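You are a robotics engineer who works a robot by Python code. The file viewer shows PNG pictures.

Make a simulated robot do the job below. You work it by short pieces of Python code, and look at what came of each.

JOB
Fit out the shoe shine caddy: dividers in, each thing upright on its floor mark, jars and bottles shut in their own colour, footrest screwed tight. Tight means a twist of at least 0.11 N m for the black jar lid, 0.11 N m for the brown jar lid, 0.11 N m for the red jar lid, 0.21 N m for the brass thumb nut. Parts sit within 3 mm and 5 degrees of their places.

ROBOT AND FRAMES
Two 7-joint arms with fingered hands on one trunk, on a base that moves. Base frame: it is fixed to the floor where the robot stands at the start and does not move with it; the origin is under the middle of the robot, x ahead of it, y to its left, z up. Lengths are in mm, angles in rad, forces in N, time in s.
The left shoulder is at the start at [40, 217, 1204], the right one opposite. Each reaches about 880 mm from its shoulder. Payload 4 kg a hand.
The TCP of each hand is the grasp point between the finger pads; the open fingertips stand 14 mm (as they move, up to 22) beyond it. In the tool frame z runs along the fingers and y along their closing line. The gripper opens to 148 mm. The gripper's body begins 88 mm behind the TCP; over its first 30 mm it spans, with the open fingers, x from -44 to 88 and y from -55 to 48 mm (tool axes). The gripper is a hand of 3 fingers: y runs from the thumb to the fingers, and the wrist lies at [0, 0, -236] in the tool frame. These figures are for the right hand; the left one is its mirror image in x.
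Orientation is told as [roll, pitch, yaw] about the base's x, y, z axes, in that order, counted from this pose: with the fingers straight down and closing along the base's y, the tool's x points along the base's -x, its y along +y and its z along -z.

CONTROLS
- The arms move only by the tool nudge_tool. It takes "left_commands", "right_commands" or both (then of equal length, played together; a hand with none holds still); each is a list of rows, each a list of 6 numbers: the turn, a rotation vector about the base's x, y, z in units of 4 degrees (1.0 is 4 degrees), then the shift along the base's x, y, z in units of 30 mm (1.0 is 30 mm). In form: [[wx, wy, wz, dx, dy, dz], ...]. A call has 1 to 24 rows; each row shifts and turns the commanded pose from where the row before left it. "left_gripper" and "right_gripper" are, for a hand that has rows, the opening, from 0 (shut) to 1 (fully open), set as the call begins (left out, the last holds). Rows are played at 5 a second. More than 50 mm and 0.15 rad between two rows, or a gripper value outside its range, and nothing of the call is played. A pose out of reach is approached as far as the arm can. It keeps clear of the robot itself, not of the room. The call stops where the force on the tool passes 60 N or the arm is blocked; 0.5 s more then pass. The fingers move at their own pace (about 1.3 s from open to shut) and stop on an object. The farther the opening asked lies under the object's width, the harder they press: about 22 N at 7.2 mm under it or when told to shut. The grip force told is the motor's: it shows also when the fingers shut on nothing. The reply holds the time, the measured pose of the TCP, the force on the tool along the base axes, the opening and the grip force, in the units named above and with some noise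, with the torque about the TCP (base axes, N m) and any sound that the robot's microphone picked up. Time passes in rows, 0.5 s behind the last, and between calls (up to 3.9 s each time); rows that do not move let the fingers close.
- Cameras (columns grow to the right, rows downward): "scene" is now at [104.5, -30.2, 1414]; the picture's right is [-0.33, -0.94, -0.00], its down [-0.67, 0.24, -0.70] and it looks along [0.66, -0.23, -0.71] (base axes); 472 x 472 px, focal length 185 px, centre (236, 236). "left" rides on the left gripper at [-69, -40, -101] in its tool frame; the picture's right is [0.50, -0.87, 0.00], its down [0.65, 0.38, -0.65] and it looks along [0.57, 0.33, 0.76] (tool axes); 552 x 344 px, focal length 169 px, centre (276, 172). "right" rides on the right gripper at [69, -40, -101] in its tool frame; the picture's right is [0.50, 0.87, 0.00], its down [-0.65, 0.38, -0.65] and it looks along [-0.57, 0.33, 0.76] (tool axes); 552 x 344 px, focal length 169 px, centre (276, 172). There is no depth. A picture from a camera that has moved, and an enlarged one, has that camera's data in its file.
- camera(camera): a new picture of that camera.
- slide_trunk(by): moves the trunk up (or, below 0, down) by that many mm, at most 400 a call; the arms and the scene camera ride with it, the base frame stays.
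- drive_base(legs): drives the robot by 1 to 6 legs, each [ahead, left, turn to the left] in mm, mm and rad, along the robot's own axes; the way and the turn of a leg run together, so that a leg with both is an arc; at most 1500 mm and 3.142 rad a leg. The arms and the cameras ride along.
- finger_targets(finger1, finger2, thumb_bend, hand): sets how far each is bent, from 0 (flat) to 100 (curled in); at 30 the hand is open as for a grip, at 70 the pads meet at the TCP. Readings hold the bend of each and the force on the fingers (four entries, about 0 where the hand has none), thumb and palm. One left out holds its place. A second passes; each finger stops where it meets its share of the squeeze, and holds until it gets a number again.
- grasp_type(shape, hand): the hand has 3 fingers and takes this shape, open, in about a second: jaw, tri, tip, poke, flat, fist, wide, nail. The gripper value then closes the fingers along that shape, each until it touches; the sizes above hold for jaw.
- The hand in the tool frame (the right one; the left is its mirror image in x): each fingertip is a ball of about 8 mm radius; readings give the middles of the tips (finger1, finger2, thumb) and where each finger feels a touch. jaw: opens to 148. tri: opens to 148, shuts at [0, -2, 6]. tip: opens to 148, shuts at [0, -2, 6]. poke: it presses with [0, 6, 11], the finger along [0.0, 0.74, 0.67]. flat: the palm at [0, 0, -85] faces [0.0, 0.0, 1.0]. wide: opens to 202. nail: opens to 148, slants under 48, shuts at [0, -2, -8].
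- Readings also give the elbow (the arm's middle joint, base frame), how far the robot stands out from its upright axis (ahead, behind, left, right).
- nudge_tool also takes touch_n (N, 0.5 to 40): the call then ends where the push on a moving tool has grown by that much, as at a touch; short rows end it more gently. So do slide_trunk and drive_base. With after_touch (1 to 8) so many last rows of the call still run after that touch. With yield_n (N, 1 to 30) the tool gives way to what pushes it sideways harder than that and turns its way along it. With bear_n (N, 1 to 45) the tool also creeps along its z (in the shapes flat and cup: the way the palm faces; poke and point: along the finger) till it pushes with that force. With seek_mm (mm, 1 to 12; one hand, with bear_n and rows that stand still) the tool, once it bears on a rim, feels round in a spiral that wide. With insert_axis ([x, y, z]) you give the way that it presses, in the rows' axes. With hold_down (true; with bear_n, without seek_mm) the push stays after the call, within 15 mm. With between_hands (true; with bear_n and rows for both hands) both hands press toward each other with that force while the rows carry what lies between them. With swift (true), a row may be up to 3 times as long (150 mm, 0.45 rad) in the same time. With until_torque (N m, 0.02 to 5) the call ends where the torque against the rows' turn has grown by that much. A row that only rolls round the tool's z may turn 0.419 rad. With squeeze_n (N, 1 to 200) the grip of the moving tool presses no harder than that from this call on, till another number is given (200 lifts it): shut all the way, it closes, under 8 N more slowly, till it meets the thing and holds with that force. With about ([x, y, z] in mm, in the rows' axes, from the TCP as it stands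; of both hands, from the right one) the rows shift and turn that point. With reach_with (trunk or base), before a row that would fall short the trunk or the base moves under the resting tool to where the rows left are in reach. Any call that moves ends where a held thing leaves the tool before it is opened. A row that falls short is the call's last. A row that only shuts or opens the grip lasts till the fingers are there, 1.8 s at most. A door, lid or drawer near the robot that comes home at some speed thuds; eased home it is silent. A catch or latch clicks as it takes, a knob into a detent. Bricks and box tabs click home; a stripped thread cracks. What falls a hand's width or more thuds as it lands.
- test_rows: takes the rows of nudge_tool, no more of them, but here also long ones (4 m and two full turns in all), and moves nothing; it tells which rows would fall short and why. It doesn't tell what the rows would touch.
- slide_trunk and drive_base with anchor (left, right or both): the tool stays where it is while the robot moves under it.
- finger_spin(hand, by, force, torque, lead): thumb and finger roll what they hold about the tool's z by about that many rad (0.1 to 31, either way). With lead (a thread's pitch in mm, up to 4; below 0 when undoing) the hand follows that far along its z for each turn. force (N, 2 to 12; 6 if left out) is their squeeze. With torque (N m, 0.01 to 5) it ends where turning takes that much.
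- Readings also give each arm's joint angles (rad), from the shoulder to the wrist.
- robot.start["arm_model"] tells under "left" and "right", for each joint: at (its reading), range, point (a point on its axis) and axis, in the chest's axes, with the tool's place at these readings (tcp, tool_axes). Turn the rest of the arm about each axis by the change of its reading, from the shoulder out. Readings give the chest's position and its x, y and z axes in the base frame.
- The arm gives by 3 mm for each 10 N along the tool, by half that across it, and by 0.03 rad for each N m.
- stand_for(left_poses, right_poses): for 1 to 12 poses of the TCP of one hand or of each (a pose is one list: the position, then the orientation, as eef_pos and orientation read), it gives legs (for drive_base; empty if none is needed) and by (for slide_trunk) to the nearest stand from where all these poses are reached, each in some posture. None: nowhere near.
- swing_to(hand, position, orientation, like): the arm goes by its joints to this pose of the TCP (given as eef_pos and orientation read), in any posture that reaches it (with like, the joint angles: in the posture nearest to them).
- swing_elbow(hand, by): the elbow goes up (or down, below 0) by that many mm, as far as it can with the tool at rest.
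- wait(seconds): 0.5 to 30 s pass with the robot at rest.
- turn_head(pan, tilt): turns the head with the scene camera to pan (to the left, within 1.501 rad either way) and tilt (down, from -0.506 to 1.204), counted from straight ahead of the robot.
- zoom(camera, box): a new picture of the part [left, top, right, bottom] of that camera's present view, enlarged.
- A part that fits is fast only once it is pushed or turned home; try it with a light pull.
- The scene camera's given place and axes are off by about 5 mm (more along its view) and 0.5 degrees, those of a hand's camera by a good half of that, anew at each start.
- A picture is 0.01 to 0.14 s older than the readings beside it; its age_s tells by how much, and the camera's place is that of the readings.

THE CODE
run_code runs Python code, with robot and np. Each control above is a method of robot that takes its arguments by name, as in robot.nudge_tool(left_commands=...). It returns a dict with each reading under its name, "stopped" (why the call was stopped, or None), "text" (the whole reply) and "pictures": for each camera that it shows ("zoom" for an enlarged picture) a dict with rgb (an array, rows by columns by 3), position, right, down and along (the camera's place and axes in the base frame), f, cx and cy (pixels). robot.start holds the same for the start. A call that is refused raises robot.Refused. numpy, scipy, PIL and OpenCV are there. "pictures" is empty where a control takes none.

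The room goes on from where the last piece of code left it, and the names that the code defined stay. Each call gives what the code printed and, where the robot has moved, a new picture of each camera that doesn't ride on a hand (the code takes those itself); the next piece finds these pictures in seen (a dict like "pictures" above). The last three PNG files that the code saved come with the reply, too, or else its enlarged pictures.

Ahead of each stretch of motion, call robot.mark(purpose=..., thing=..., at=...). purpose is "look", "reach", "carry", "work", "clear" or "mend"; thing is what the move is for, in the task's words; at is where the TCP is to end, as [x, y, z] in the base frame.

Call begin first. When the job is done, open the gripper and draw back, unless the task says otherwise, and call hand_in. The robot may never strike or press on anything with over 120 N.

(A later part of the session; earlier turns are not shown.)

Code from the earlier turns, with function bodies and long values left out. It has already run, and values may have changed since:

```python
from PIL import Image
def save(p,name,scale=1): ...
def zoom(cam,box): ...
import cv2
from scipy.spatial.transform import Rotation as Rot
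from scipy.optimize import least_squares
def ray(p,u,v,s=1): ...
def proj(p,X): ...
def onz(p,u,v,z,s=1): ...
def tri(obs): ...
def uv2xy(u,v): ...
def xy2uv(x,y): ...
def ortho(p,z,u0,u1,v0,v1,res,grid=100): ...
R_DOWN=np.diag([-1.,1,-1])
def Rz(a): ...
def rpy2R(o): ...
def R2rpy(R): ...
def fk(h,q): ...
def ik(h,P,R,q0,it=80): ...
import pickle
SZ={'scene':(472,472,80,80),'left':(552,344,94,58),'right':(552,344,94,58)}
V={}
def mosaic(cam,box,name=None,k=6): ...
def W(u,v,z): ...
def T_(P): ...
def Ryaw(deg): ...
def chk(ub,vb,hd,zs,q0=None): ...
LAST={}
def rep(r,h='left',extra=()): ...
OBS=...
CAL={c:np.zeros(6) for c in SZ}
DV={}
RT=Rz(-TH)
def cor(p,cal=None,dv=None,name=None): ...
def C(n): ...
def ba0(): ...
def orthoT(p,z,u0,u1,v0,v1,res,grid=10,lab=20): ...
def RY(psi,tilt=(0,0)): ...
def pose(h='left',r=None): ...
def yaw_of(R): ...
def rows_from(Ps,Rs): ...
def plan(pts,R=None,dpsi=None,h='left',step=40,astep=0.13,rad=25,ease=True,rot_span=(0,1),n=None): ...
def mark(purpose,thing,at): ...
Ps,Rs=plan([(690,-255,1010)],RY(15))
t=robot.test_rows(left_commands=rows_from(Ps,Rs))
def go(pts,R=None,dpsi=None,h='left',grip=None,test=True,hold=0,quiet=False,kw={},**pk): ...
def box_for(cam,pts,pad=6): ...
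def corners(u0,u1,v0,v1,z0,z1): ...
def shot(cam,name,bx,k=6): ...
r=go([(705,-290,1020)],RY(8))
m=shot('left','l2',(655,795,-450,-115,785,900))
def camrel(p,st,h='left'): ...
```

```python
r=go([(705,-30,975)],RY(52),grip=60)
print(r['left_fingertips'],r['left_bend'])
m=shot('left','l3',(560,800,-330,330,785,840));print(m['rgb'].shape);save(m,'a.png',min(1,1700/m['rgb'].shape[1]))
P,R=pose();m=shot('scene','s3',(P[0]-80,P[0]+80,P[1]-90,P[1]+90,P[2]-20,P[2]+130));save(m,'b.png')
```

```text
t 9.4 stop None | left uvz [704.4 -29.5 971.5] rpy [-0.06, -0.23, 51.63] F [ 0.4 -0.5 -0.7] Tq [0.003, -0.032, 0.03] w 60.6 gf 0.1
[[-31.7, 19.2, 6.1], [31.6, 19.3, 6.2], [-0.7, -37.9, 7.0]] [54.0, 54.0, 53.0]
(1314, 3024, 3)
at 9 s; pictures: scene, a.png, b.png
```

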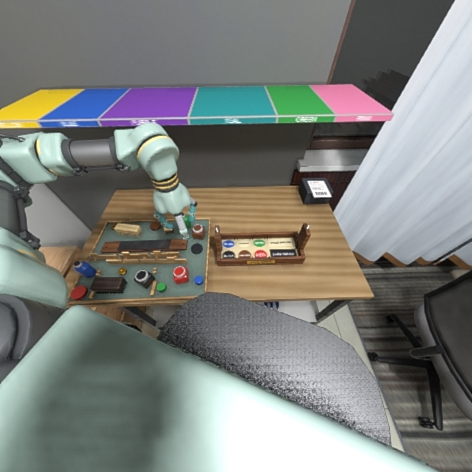

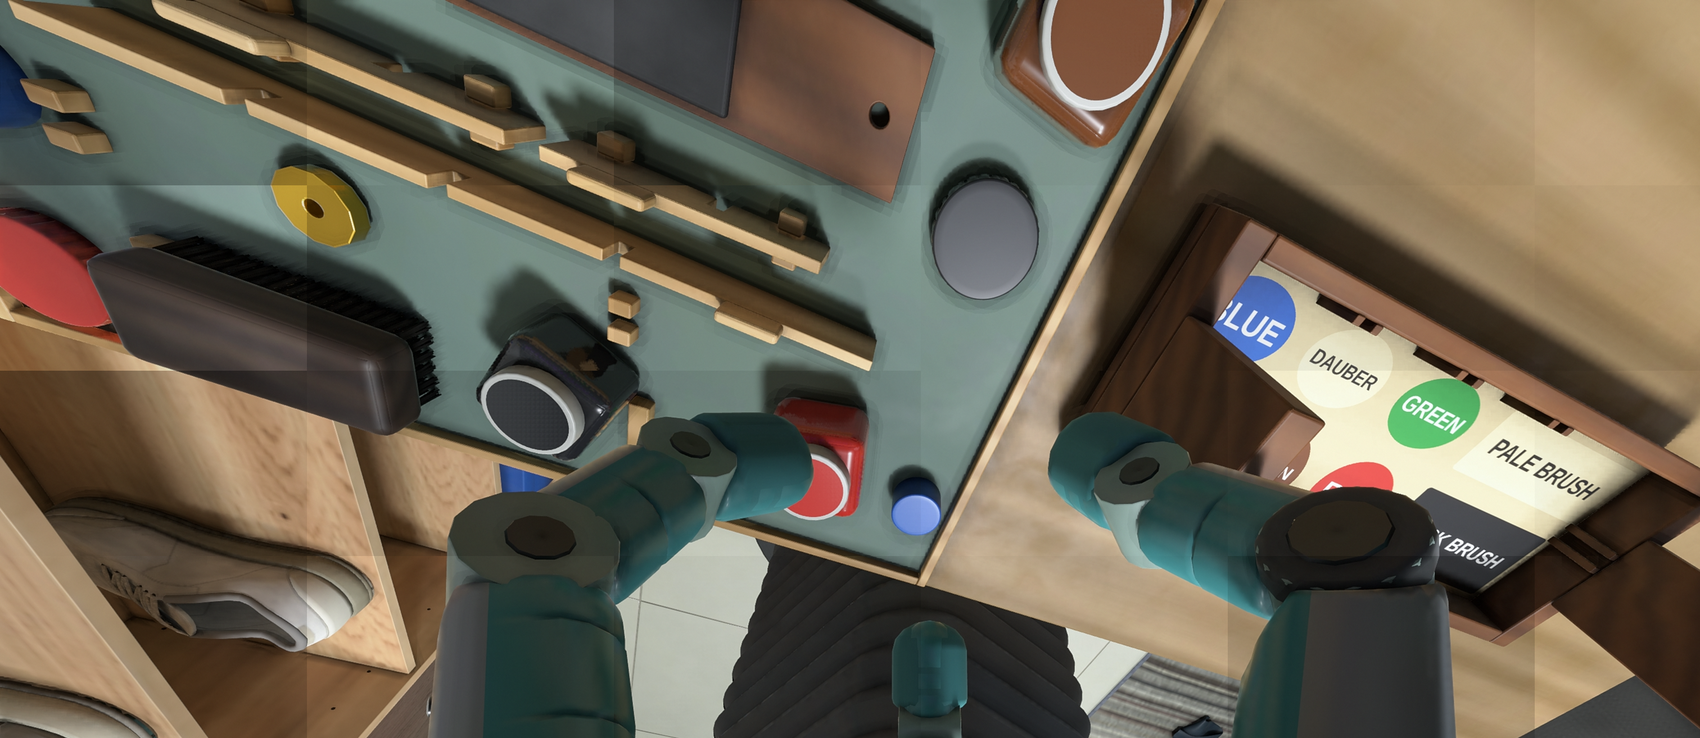

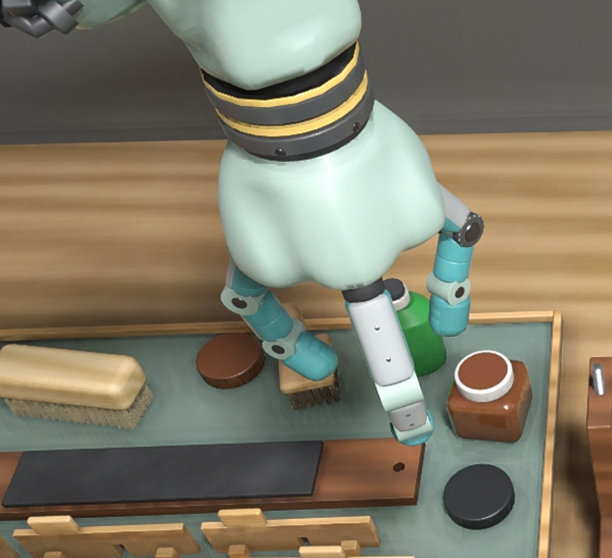

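```python
from scipy.ndimage import map_coordinates,gaussian_filter1d
shot('scene','s3t',(540,900,-90,375,785,860))
OBS['l2']={k:(a*1992/1600,b*1992/1600) for k,(a,b) in dict(GREEN=(738,248),DAUB=(577,327),BLUE=(432,398),studR=(1531,166),bluecap=(450,793),holeR=(63,562)).items()}
OBS['l3']={k:(a*3024/1700,b*3024/1700) for k,(a,b) in dict(GREEN=(1433,413),DAUB=(1344,369),black=(532,411),bluecap=(916,513),holeR=(879,115),nut1=(314,208),blacklid=(985,239),trayFR=(922,585)).items()}
PT,sd=ba0()
def samp(img,q):
    return np.stack([map_coordinates(img[...,c],[q[...,1]-.5,q[...,0]-.5],order=1,mode='nearest',output=np.float32) for c in range(3)],-1)
def find_edges(p,X,Tn,rng=6,sig=2.0):
    """X 3D pts, Tn 3D outward offsets; returns edge pixel, strength, inside and outside colour"""
    q=proj(p,X);t=np.gradient(q,axis=0);n=np.stack([t[:,1],-t[:,0]],1);n/=np.linalg.norm(n,axis=1)[:,None]+1e-9
    n*=np.sign(np.sum(n*(proj(p,X+Tn*.1)-q),1))[:,None]
    s=np.arange(-rng-5,rng+5.01,.5);Q=q[:,None]+n[:,None]*s[None,:,None];I=samp(p['rgb'],Q)
    g=np.linalg.norm(gaussian_filter1d(I,sig,axis=1,order=1),axis=2)*2
    gg=g.copy();gg[:,np.abs(s)>rng]=0;k=gg.argmax(1);i=np.arange(len(k))
    a,b,c=g[i,k-1],g[i,k],g[i,k+1];d=np.clip(.5*(a-c)/(a-2*b+c-1e-9),-1,1)
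    H,Wd=p['rgb'].shape[:2]
    ok=(b>=a)&(b>=c)&(q[:,0]>6)&(q[:,1]>6)&(q[:,0]<Wd-6)&(q[:,1]<H-6)&(((X-p['position'])@p['along'])>10)
    return q+n*(s[k]+d*.5)[:,None],b*ok,I[i,k-6],I[i,k+6]
def circ(c,r,n=72):
    a=np.linspace(0,2*np.pi,n,endpoint=False);N=np.stack([np.cos(a),np.sin(a),0*a],1);return np.array(c)+r*N,N
def lum(c): return c.mean(-1)
TEST={'BLUE':lambda i,o:(i[:,2]>i[:,0]+40)&(o[:,0]>i[:,0]+50),'GREEN':lambda i,o:(i[:,1]>i[:,0]+30)&(o[:,0]>i[:,0]+50),
'RED':lambda i,o:(i[:,0]>i[:,1]+70)&(o[:,1]>i[:,1]+60),'BROWN':lambda i,o:(i[:,0]>i[:,1]+15)&(i[:,0]>90)&(o[:,1]>i[:,1]+70),'BLACK':lambda i,o:(np.abs(i[:,0]-i[:,2])<22)&(lum(i)<100)&(o[:,1]>i[:,1]+80),
'red':lambda i,o:(i[:,0]>i[:,1]+70)&(o[:,1]>i[:,1]+50),'brown':lambda i,o:(i[:,0]>i[:,1]+15)&(o[:,2]>i[:,2]+60),'black':lambda i,o:(lum(i)<115)&(lum(o)>lum(i)+50),
'holeR':lambda i,o:(o[:,0]>i[:,0]+25)&(o[:,0]>o[:,2]+15),'holeL':lambda i,o:(o[:,0]>i[:,0]+25)&(o[:,0]>o[:,2]+15)}
CI={'BLUE':[*PT['BLUE'],23],'GREEN':[*PT['GREEN'],23.5],'red':[*PT['red'],16],'brown':[*PT['brown'],16],'black':[*PT['black'],16],'holeR':[*PT['holeR'],3.8],'holeL':[*PT['holeL'],3.8]}
sc=1992/1600
for k,(a,b) in dict(RED=(798,416),BROWN=(652,479),BLACK=(518,536)).items(): CI[k]=[*onz(C('l2'),a*sc,b*sc,PT['GREEN'][2]),24]
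def overlay(p,curves,k=1,col=(255,255,0),box=None):
    im=p['rgb'];x0=y0=0
    if box is not None:
        x0,y0,x1,y1=[int(v) for v in box];x0=max(x0,0);y0=max(y0,0);im=im[y0:y1,x0:x1]
    im=cv2.resize(im,None,fx=k,fy=k,interpolation=cv2.INTER_CUBIC if k>=1 else cv2.INTER_AREA)
    for X in curves:
        X=np.asarray(X,float)
        if (((X-p['position'])@p['along'])<5).any(): continue
        q=(proj(p,X)-[x0,y0])*k-.5;cv2.polylines(im,[np.round(q*16).astype(np.int32)],False,col,1,cv2.LINE_AA,4)
    return im
Image.fromarray(overlay(C('l2'),[circ(c[:3],c[3])[0] for c in CI.values()],0.7)).save('a.png')
Image.fromarray(overlay(C('s3t'),[circ(c[:3],c[3])[0] for c in CI.values()],1.5)).save('b.png')
print({k:np.round(v,1).tolist() for k,v in CI.items()})
```

```text
scene [-15.1  -6.1   1.    1.7  -1.4   9.7] [2.6 2.  1.6 1.7 2.  2.2]
left [ 1.1  0.5  1.2 -0.2  1.5  1.7] [1.6 1.7 1.9 1.  1.8 2. ]
right [-0.9 -1.8  1.6  2.6  2.3  2.6] [1.8 1.2 0.8 0.6 1.8 2. ]
rms 1.0899627560867584 4.945640380676366
{'BLUE': [755.1, -164.5, 795.2, 23.0], 'GREEN': [754.2, -286.6, 794.3, 23.5], 'red': [620.8, 1.3, 835.4, 16.0], 'brown': [808.1, -43.6, 836.9, 16.0], 'black': [612.1, 124.0, 834.8, 16.0], 'holeR': [762.3, 15.5, 796.8, 3.8], 'holeL': [763.2, 321.0, 793.7, 3.8], 'RED': [699.2, -285.8, 794.3, 24.0], 'BROWN': [699.6, -224.7, 794.3, 24.0], 'BLACK': [700.3, -163.3, 794.3, 24.0]}
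at 9 s; pictures: a.png, b.png
```

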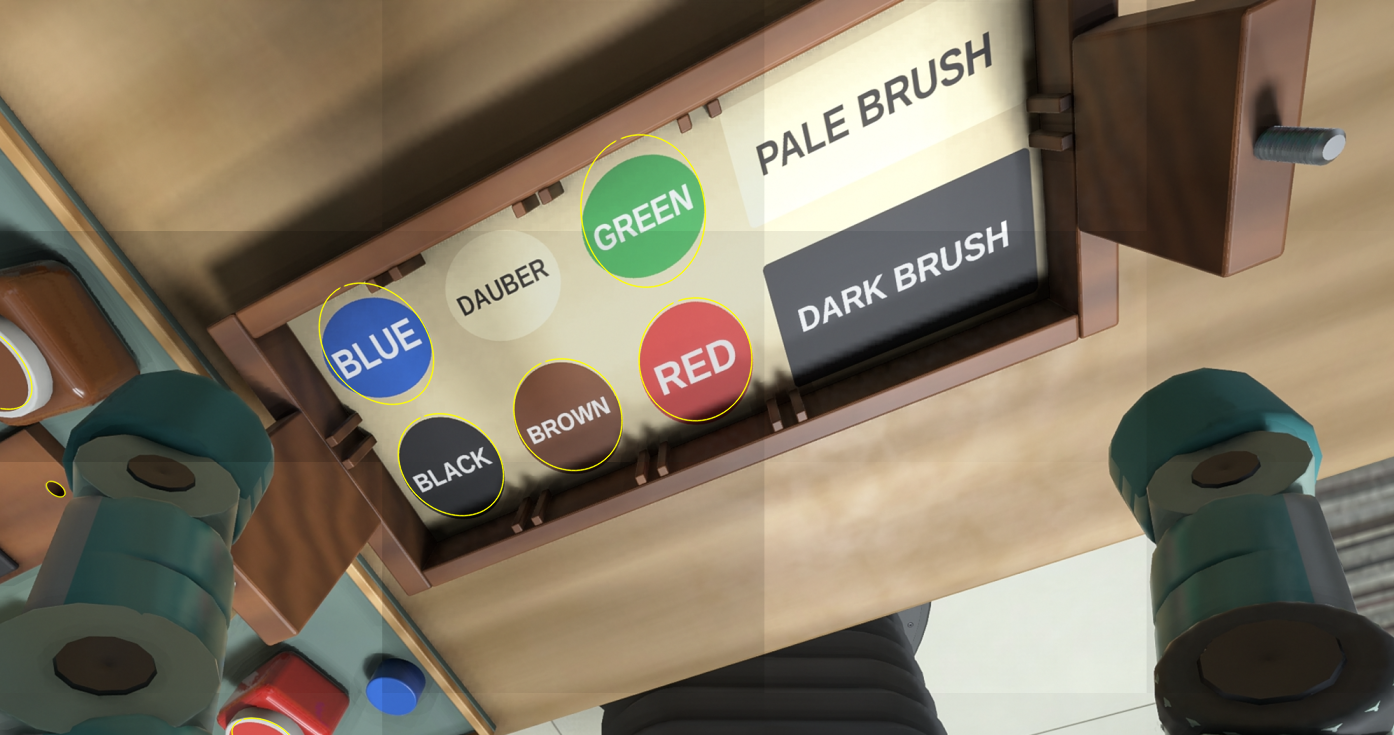

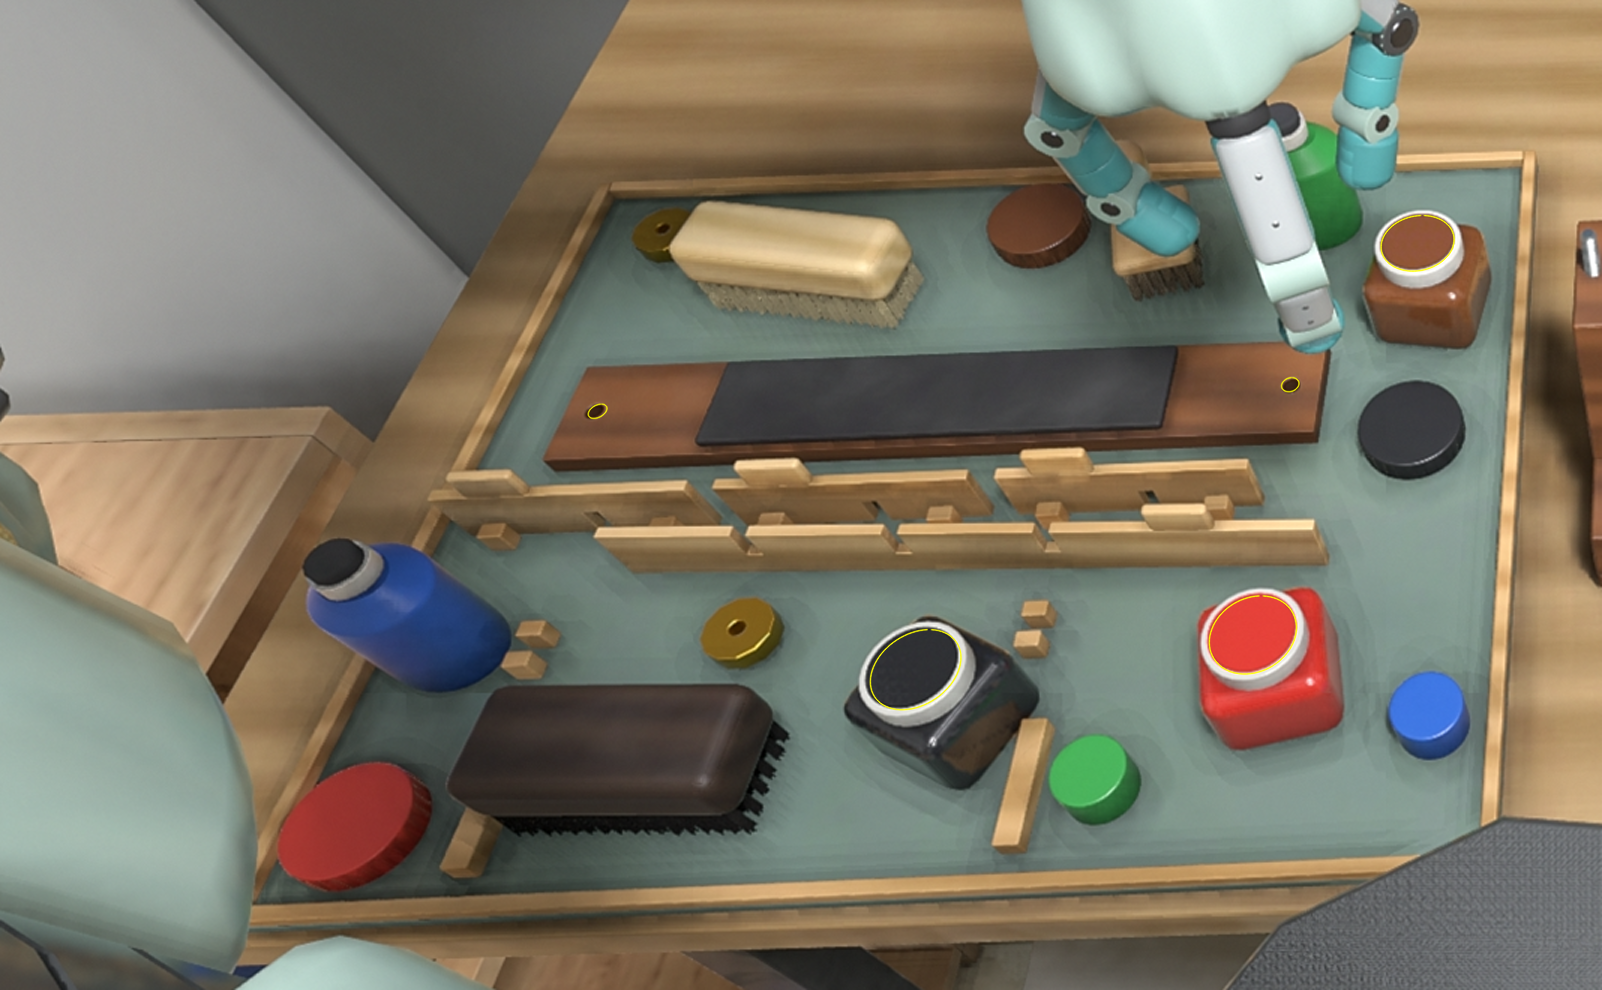

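```python
EL={k:np.array([v[0],v[1],v[2],v[3],v[3]]) for k,v in CI.items()}
EL['BLUE'][3:]=19.3,23;EL['GREEN'][3:]=19.3,23
for k in('RED','BROWN','BLACK'): EL[k][3:]=23.2,23.2
def ell(e,n=72):
    a=np.linspace(0,2*np.pi,n,endpoint=False);N=np.stack([np.cos(a),np.sin(a),0*a],1);return e[:3]+N*[e[3],e[4],0],N
def collect(n,keys,rng,p=None):
    p=p or C(n);out={}
    for k in keys:
        X,N=ell(EL[k],24 if k.startswith('hole') else 60)
        rr=min(rng,3) if k.startswith('hole') or k in('red','brown','black') else rng
        q,g,i,o=find_edges(p,X,N,rr);ok=(g>10)&TEST[k](i,o)
        if ok.sum()>=0.3*len(ok): out[k]=q[ok]
    return out
def ell_res(p,e,q):
    d=(q[:,:1]-p['cx'])/p['f']*p['right']+(q[:,1:]-p['cy'])/p['f']*p['down']+p['along']
    X=p['position']+d*((e[2]-p['position'][2])/d[:,2:]);a=np.arctan2((X[:,1]-e[1])/e[4],(X[:,0]-e[0])/e[3])
    f=lambda a:proj(p,e[:3]+np.stack([e[3]*np.cos(a),e[4]*np.sin(a),0*a],1))
    q0=f(a);t=f(a+1e-3)-q0;t/=np.linalg.norm(t,axis=1)[:,None]
    return (q-q0)[:,0]*t[:,1]-(q-q0)[:,1]*t[:,0]
EOBS={}
MARKS=('BLUE','GREEN','RED','BROWN','BLACK')
def ba(views,pv=(0.6,0.3),usepts=('studL','studR','nut1','tabFR','trayFR')):
    ks=list(EL);cams=list(SZ);ps=[k for k in usepts]
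    def unpack(x):
        cal={c:x[6*i:6*i+6] for i,c in enumerate(cams)};o=18
        dv={n:x[o+6*i:o+6*i+6] for i,n in enumerate(views)};o+=6*len(views)
        el={k:x[o+5*i:o+5*i+5] for i,k in enumerate(ks)};o+=5*len(ks)
        return cal,dv,el,dict(zip(ps,x[o:].reshape(-1,3)))
    def f(x,info=False):
        cal,dv,el,pt=unpack(x);res=[]
        for n in views:
            p=cor(V[n],cal[V[n]['cam']],dv[n]);rr={}
            for k,q in EOBS[n].items(): rr[k]=ell_res(p,el[k],q);res.append(rr[k]/1.0)
            for k in ps:
                if k in OBS.get(n,{}): res.append((proj(p,pt[k])-OBS[n][k])/2)
            res.append(dv[n]/np.repeat(pv,3))
            if info: print(n,{k:(len(v),round(float(np.sqrt(np.mean(v**2))),2)) for k,v in rr.items()},dv[n])
        for c in cams: res.append(cal[c]/(np.array([9,9,9,4,4,7.])*(1 if c=='scene' else .6)))
        res.append([(el[k][2]-el['RED'][2])/.03 for k in MARKS]+[(el[k][2]-el['red'][2])/.15 for k in('brown','black')]+[(el['holeL'][2]-el['holeR'][2])/.2,(pt['studL'][2]-pt['studR'][2])/.1]+[(el[k][3]-el[k][4])/.05 for k in('red','brown','black','holeL','holeR')])
        return np.concatenate(res)
    x0=np.concatenate([CAL[c] for c in cams]+[DV.get(n,np.zeros(6)) for n in views]+[EL[k] for k in ks]+[PT[k] for k in ps])
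    s=least_squares(f,x0,loss='soft_l1',max_nfev=25);f(s.x,True)
    cal,dv,el,pt=unpack(s.x);CAL.update(cal);DV.update(dv);EL.update(el);PT.update(pt)
    sd=unpack(np.sqrt(np.diag(np.linalg.inv(s.jac.T@s.jac))))
    for c in cams: print(c,CAL[c],sd[0][c])
    for k in ks: print(k,EL[k],sd[2][k][:3])
    for k in ps: print(k,PT[k])
VIEWS=['s0','r0','s1','l1','r1','l2','l3','s3t']
for n in VIEWS: EOBS[n]=collect(n,EL,7)
import io,contextlib
with contextlib.redirect_stdout(io.StringIO()): ba(VIEWS)
for n in VIEWS: EOBS[n]=collect(n,EL,3)
ba(VIEWS)
```

```text
s0 {'BLUE': (36, 0.19), 'GREEN': (55, 0.22), 'red': (49, 0.28), 'brown': (55, 0.33), 'black': (60, 0.3), 'holeR': (24, 0.3), 'holeL': (24, 0.17), 'RED': (29, 0.15), 'BROWN': (32, 0.42), 'BLACK': (24, 0.13)} [-0.1 -0.1 -0.1  0.   0.1 -0.1]
r0 {'BLUE': (60, 0.11), 'GREEN': (60, 0.12), 'red': (60, 0.16), 'brown': (41, 0.13), 'black': (55, 0.12), 'holeR': (24, 0.14), 'holeL': (24, 0.14), 'RED': (39, 0.12), 'BROWN': (37, 0.11), 'BLACK': (33, 0.12)} [-0.2  0.2 -0.   0.1  0.1 -0. ]
s1 {'BLUE': (58, 0.18), 'GREEN': (60, 0.18), 'red': (59, 0.14), 'brown': (60, 0.2), 'black': (59, 0.15), 'holeR': (24, 0.23), 'RED': (37, 0.15), 'BROWN': (37, 0.1), 'BLACK': (36, 0.13)} [ 0.1  0.2  0.1  0.  -0.1  0.1]
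l1 {'BLUE': (60, 0.11), 'GREEN': (60, 0.12), 'red': (39, 0.14), 'brown': (20, 0.15), 'black': (28, 0.09), 'holeR': (24, 0.34), 'RED': (45, 0.14), 'BROWN': (43, 0.08), 'BLACK': (43, 0.07)} [ 0.2 -0.1 -0.1 -0.1  0.   0.2]
r1 {'GREEN': (60, 0.1), 'red': (36, 0.17), 'black': (35, 0.17), 'holeL': (24, 0.18), 'RED': (29, 0.12)} [ 0.1 -0.2  0.1 -0.1 -0.   0. ]
l2 {'BLUE': (60, 0.16), 'GREEN': (60, 0.2), 'brown': (19, 0.08), 'holeR': (24, 0.29), 'RED': (43, 0.13), 'BROWN': (43, 0.12), 'BLACK': (42, 0.12)} [ 0.1  0.4 -0.5  0.3 -0.6  0.1]
l3 {'BLUE': (27, 0.14), 'GREEN': (56, 0.13), 'red': (36, 0.19), 'brown': (36, 0.35), 'black': (60, 0.22), 'holeR': (24, 0.55), 'RED': (26, 0.12)} [-0.3 -0.3  0.8 -0.1  0.6 -0.9]
s3t {'red': (59, 0.11), 'brown': (60, 0.21), 'black': (60, 0.2), 'holeR': (24, 0.24), 'holeL': (24, 0.17)} [-0.1 -0.1 -0.  -0.1  0.   0. ]
scene [-9.5 -6.8  0.2  2.1  1.6  9. ] [1.  1.1 1.1 0.9 1.8 2. ]
left [ 1.5 -0.1  0.4  0.2  1.8  0.8] [0.9 1.1 1.2 0.9 1.7 2. ]
right [-0.3  1.5  2.4  0.4  2.8  1.6] [0.9 1.  1.1 0.6 1.8 1.9]
BLUE [ 754.9 -164.7  796.6   18.1   24. ] [0.7 0.9 2.5]
GREEN [ 754.  -286.8  796.6   18.1   24. ] [0.8 0.9 2.5]
red [620.4   1.1 838.5  16.3  16.3] [0.7 0.9 2.5]
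brown [808.7 -43.2 838.7  16.3  16.4] [0.8 1.  2.5]
black [611.2 123.8 838.4  16.3  16.3] [0.7 1.  2.5]
holeR [762.6  15.5 797.    3.9   3.9] [0.8 1.  2.5]
holeL [761.3 320.5 797.    3.7   3.7] [1.  1.3 2.5]
RED [ 698.9 -286.4  796.6   24.    24. ] [0.7 0.8 2.5]
BROWN [ 699.3 -225.4  796.6   24.    24. ] [0.7 0.9 2.5]
BLACK [ 699.8 -164.4  796.6   24.    24. ] [0.7 0.9 2.5]
studL [ 724.8 -129.6  937.6]
studR [ 722.5 -434.6  937.6]
nut1 [650.6 219.5 799.6]
tabFR [ 531.4 -646.5  783.6]
trayFR [544.9 -86.2 791.3]
at 9 s; pictures: none, as the robot has not moved
```

```python
np.set_printoptions(precision=4)
rels=[camrel(V['l0'],robot.start),camrel(V['l2'],V['l2']['state']),camrel(V['l3'],V['l3']['state'])]
print([a for a,b in rels])
MR=Rot.from_matrix([b for a,b in rels]).mean().as_matrix();MT=np.array([-68.8,-39.7,-101.0]);print(MR)
np.set_printoptions(precision=1)
def tool_of(p):
    """tool pose (table frame) from an uncorrected left camera view"""
    M=np.array([p['right'],p['down'],p['along']]).T;U,_,Vt=np.linalg.svd(M);R=RT@U@Vt@MR.T
    return RT@p['position']-R@MT,R
def tool_c(p):
    """tool pose from a corrected view"""
    c=CAL['left'];M=np.array([p['right'],p['down'],p['along']]).T@Rot.from_rotvec(c[:3]/1000).as_matrix().T
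    R=M@MR.T;return p['position']-M@c[3:]-R@MT,R
def sphere(p,c,r):
    d=c-p['position'];D=np.linalg.norm(d);d=d/D;a=np.cross(d,[0.3,0.1,1]);a/=np.linalg.norm(a);b=np.cross(d,a)
    t=np.linspace(0,2*np.pi,50)[:,None];return c-d*r*r/D+r*np.sqrt(1-r*r/D/D)*(np.cos(t)*a+np.sin(t)*b)
def tips_in(n,tips=None):
    P,R=tool_c(C(n));return [P+R@t for t in (tips or V[n]['state']['left_fingertips'])]
p=C('l3');Image.fromarray(overlay(p,[sphere(p,t,8) for t in tips_in('l3')],1,box=(1050,650,2200,1314))).save('a.png')
p=C('s3');Image.fromarray(overlay(p,[sphere(p,t,8) for t in tips_in('l3')],3,box=(200,180,520,480))).save('b.png')
Image.fromarray(np.vstack([orthoT(C(n),827,650,800,-455,-110,0.22) for n in ('l2','l1')])).save('c.png')
```

```text
[array([ -68.4612,  -38.6642, -102.1775]), array([ -68.4523,  -39.6885, -100.3368]), array([ -70.2142,  -38.9687, -100.081 ])]
[[ 0.5006  0.6537  0.5675]
 [-0.8657  0.3795  0.3265]
 [-0.0019 -0.6547  0.7559]]
at 9 s; pictures: a.png, b.png, c.png
```

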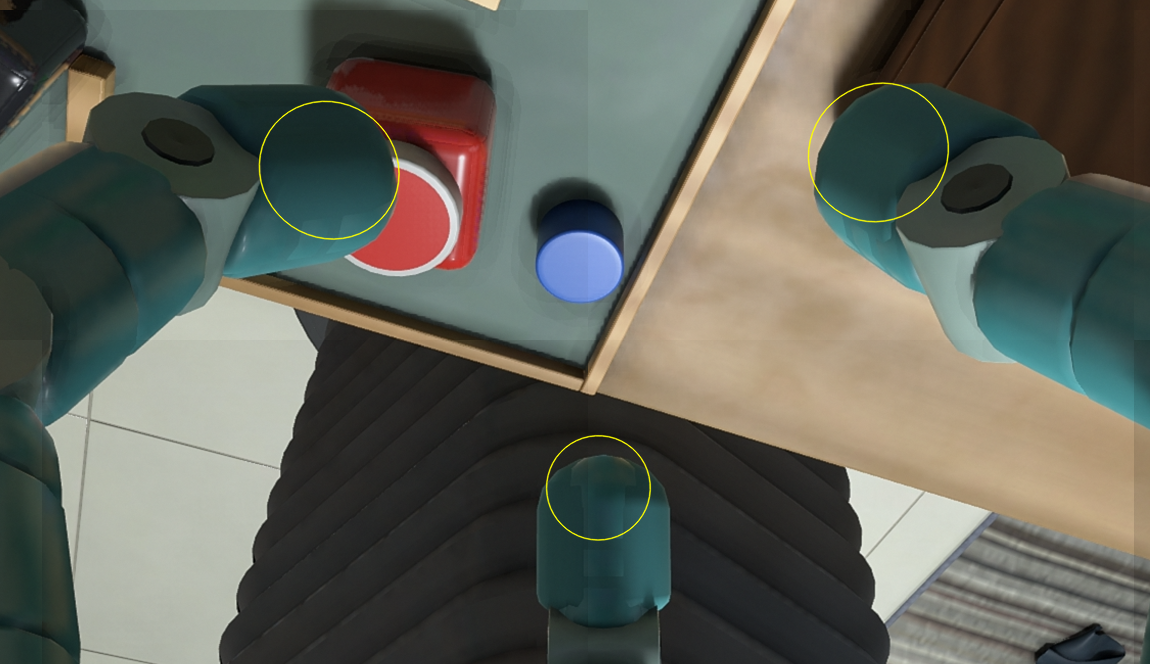

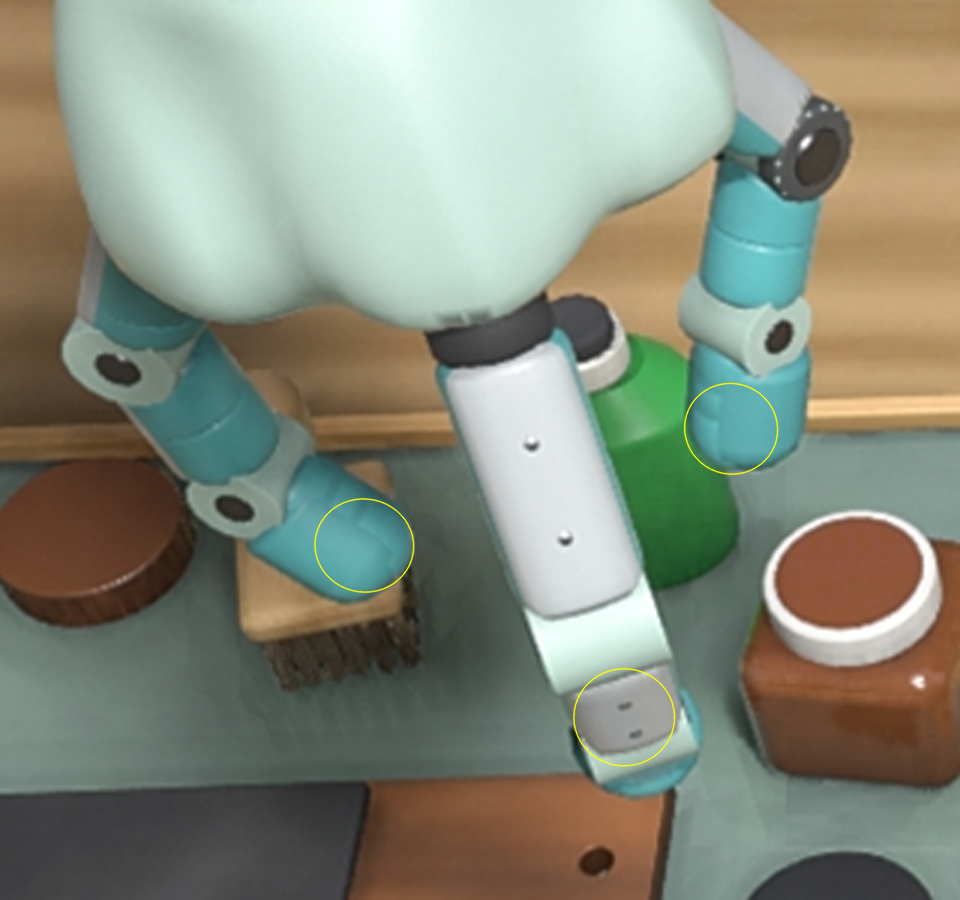

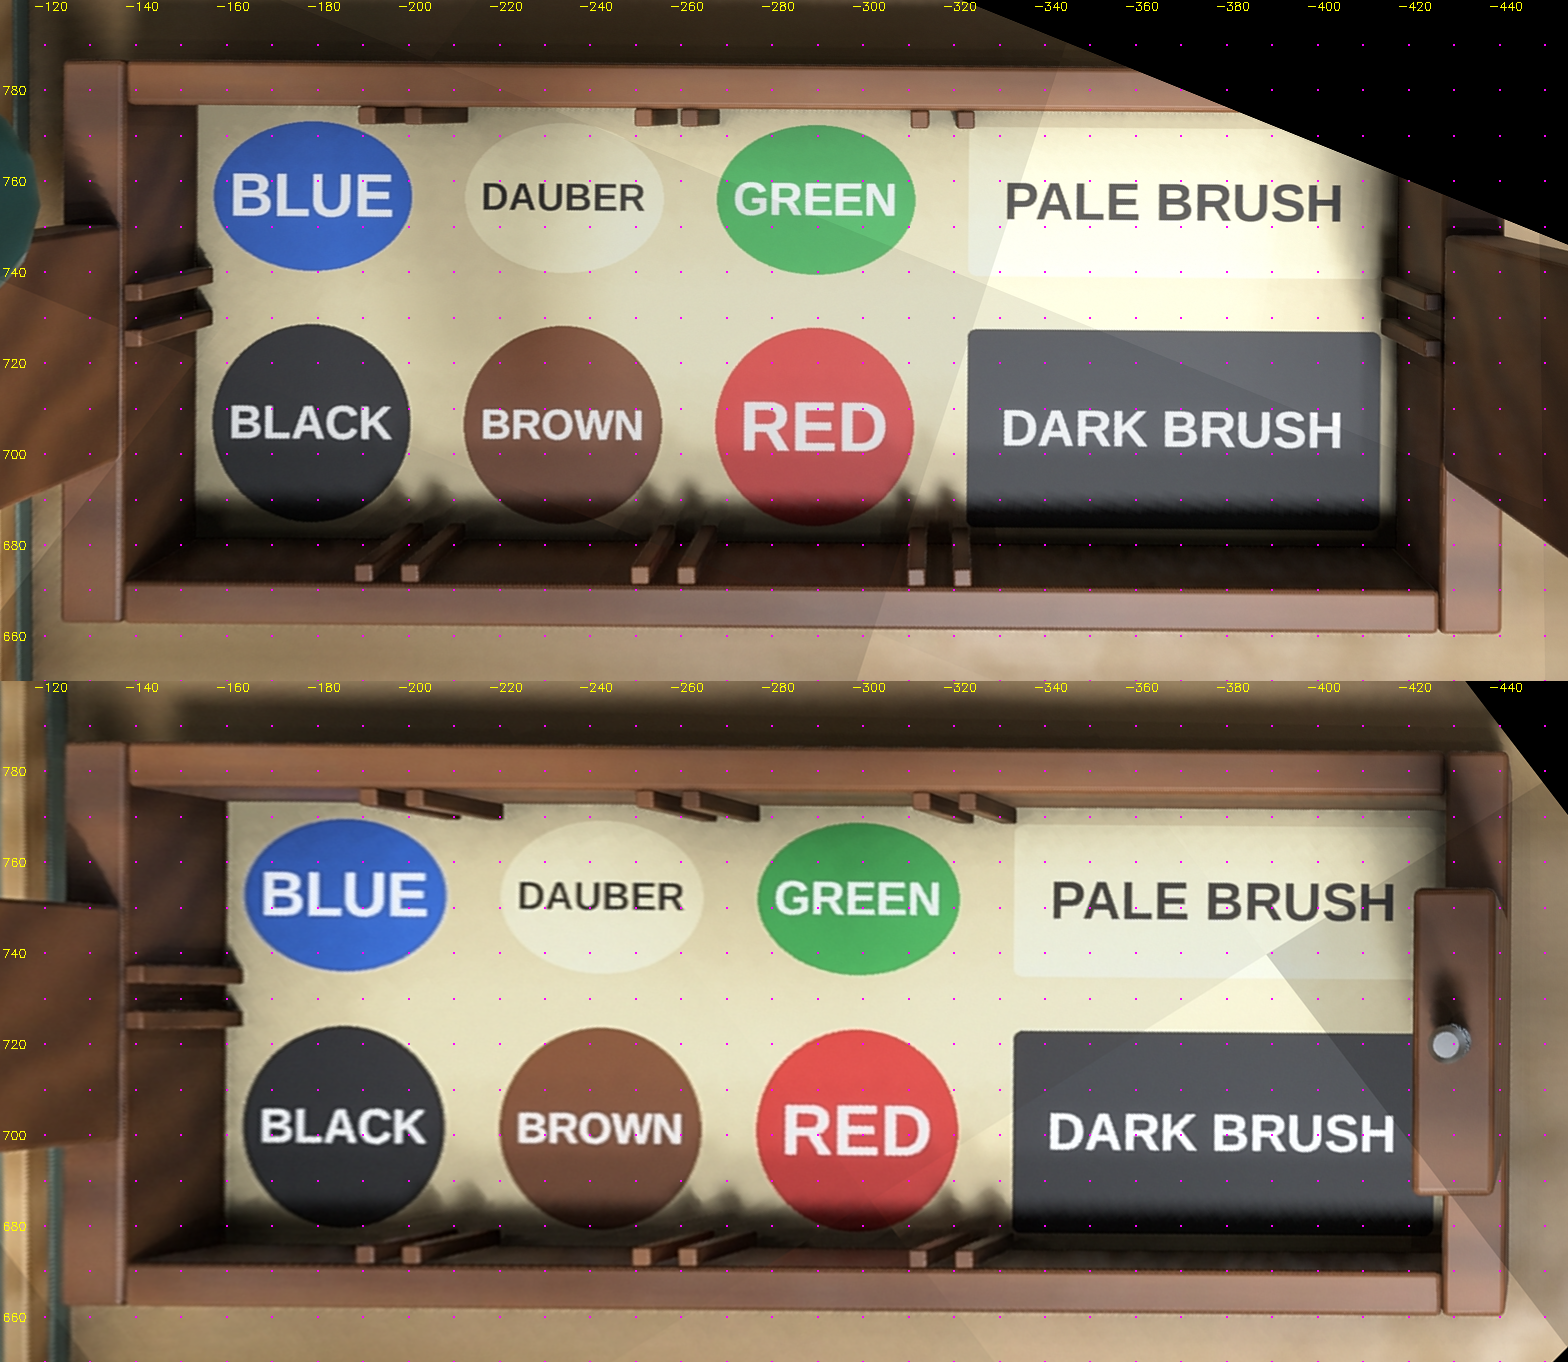

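```python
def multi(names,z,u0,u1,v0,v1,res,fn='a.png',cols=1,grid=10,lab=10):
    ims=[]
    for n in names:
        im=orthoT(C(n),z,u0,u1,v0,v1,res,grid,lab);cv2.putText(im,n,(im.shape[1]-45,im.shape[0]-6),0,0.5,(0,255,255),1);ims.append(im)
    while len(ims)%cols: ims.append(0*ims[0])
    Image.fromarray(np.vstack([np.hstack(ims[i:i+cols]) for i in range(0,len(ims),cols)])).save(fn)
multi(['l3','s3t','r0','l1'],817,670,725,-20,135,0.19,'a.png',2)
multi(['l3','s3t','r0','s0'],817,670,725,190,365,0.21,'b.png',2)
```

```text
at 9 s; pictures: a.png, b.png
```

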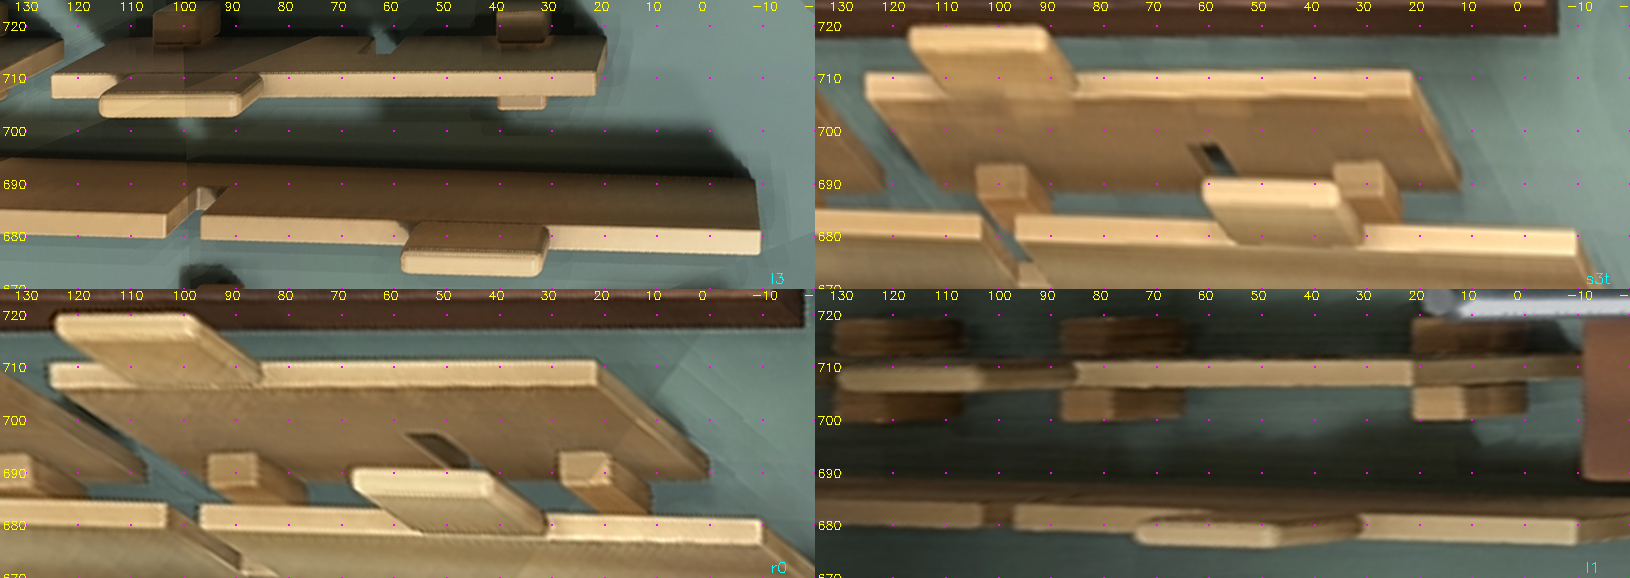

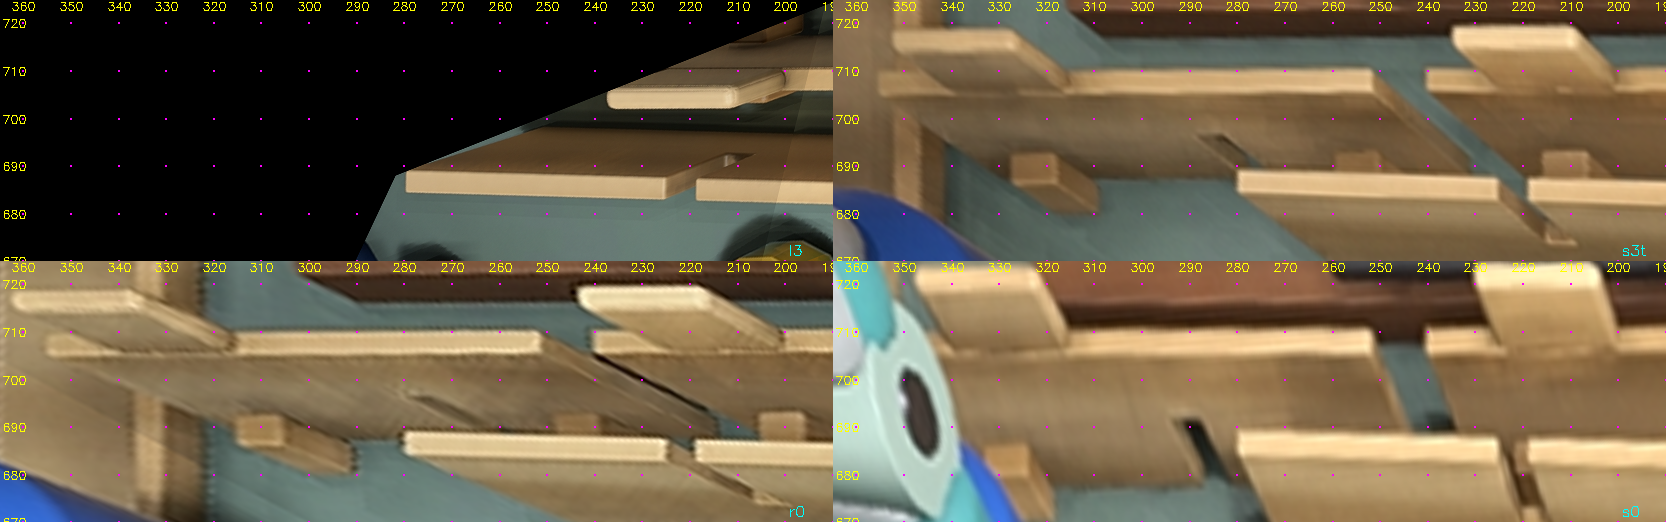

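```python
multi(['l2','l1','s1','r0','l3','s0'],826,655,790,-215,-115,0.19,'a.png',3)
multi(['l2','s1','r0'],826,655,790,-445,-345,0.19,'b.png',3)
```

```text
at 9 s; pictures: a.png, b.png
```

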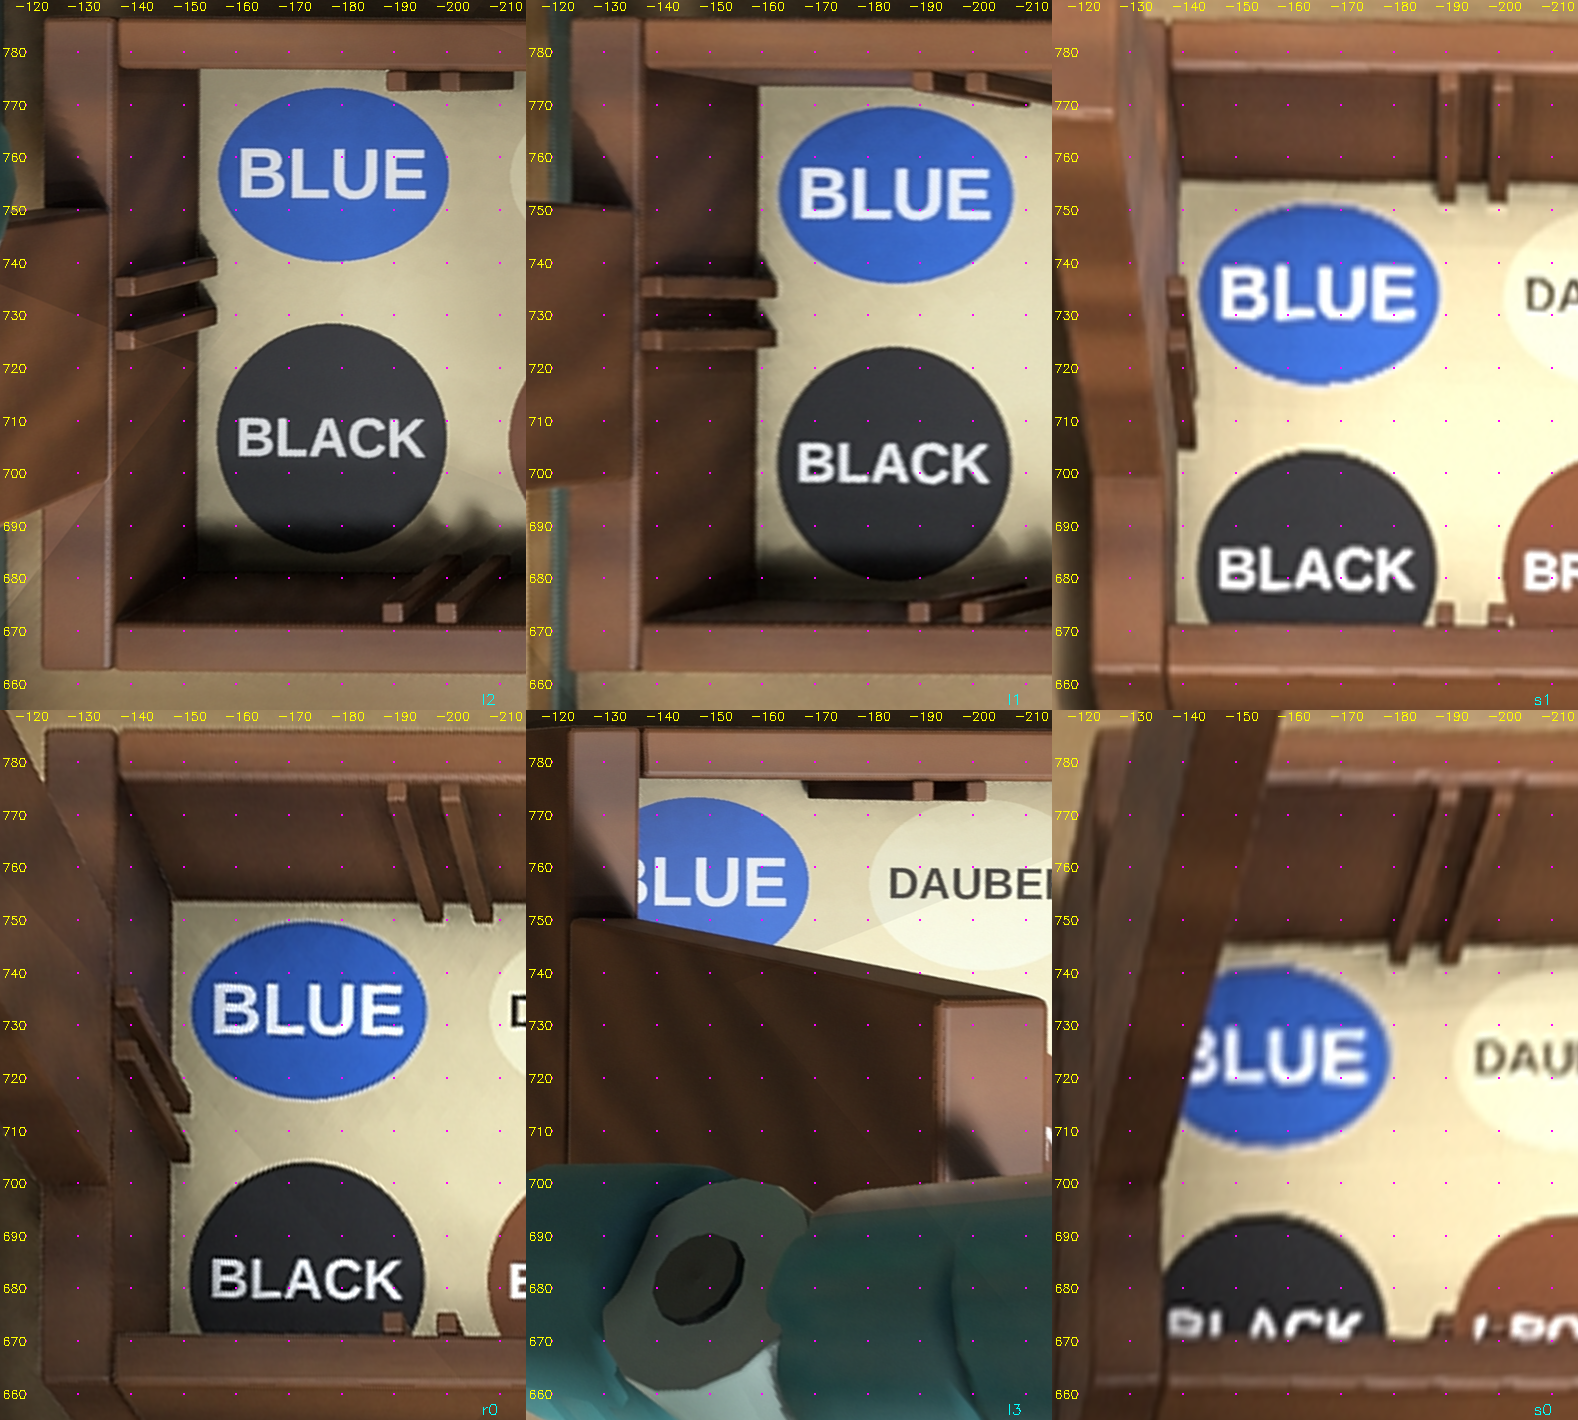

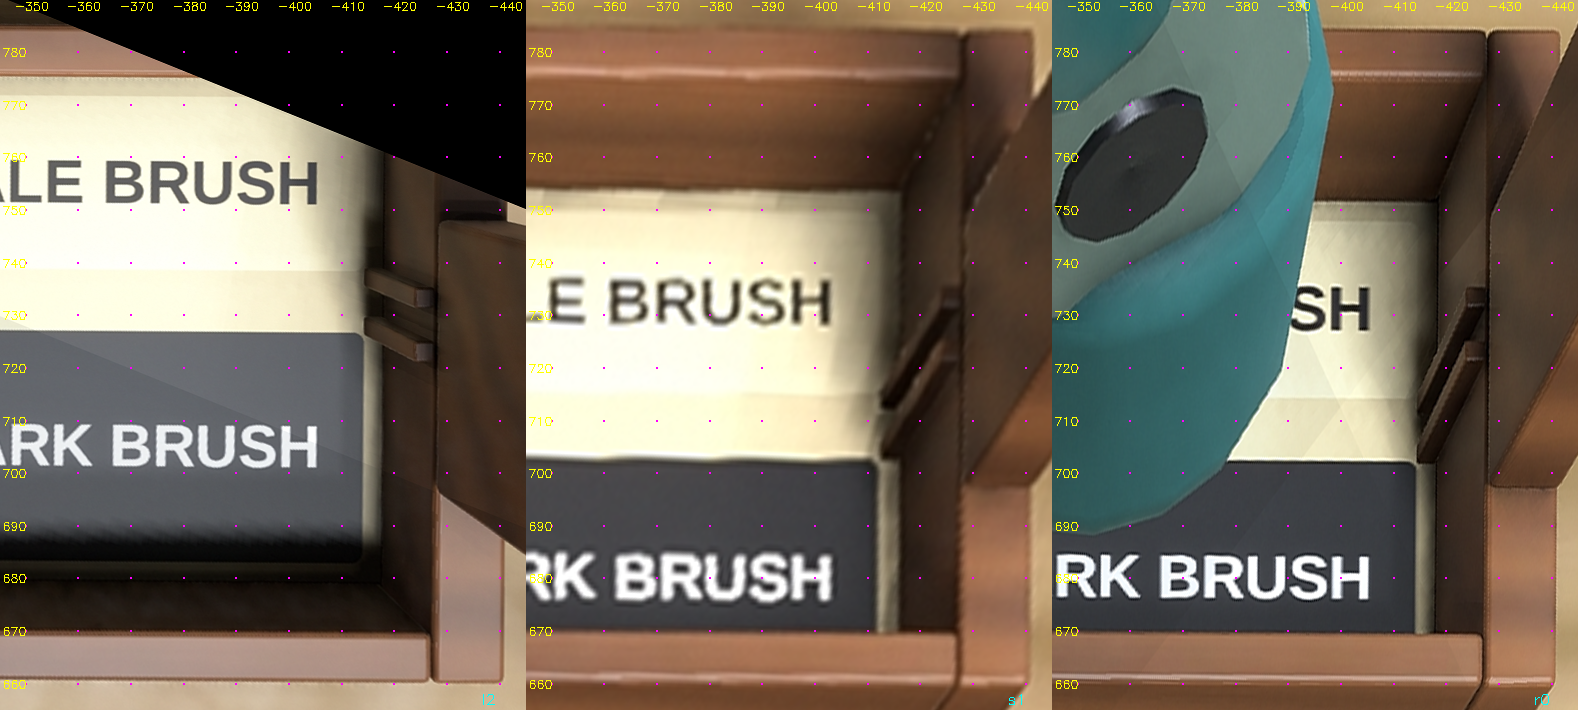

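```python
mark('reach','long divider',(676.6,44.5,830))
r=go([(680,35,925),(676.8,44.5,868)],RY(88.4),grip=20,hold=1)
print(r['left_fingertips'],r['left_bend'])
m=shot('left','l4',(590,770,-60,290,785,860));print(m['rgb'].shape,tool_of(m)[0],yaw_of(tool_of(m)[1]));save(m,'a.png',min(1,1600/m['rgb'].shape[1]))
P,R=pose();m=shot('scene','s4',(P[0]-70,P[0]+70,P[1]-80,P[1]+80,790,P[2]+110));save(m,'b.png',2)
```

```text
t 12.1 stop None | left uvz [677.3  44.6 868.7] rpy [-0.4, 0.23, 88.65] F [0.6 0.1 0.2] Tq [-0.005, -0.013, 0.01] w 19.0 gf 0.1
[[-16.2, 9.4, 6.3], [15.9, 9.3, 4.8], [-0.2, -18.3, 5.7]] [65.0, 65.0, 65.0]
(2064, 3174, 3) [677.7  43.5 869. ] 88.61521156114722
at 12 s; pictures: scene, a.png, b.png
```

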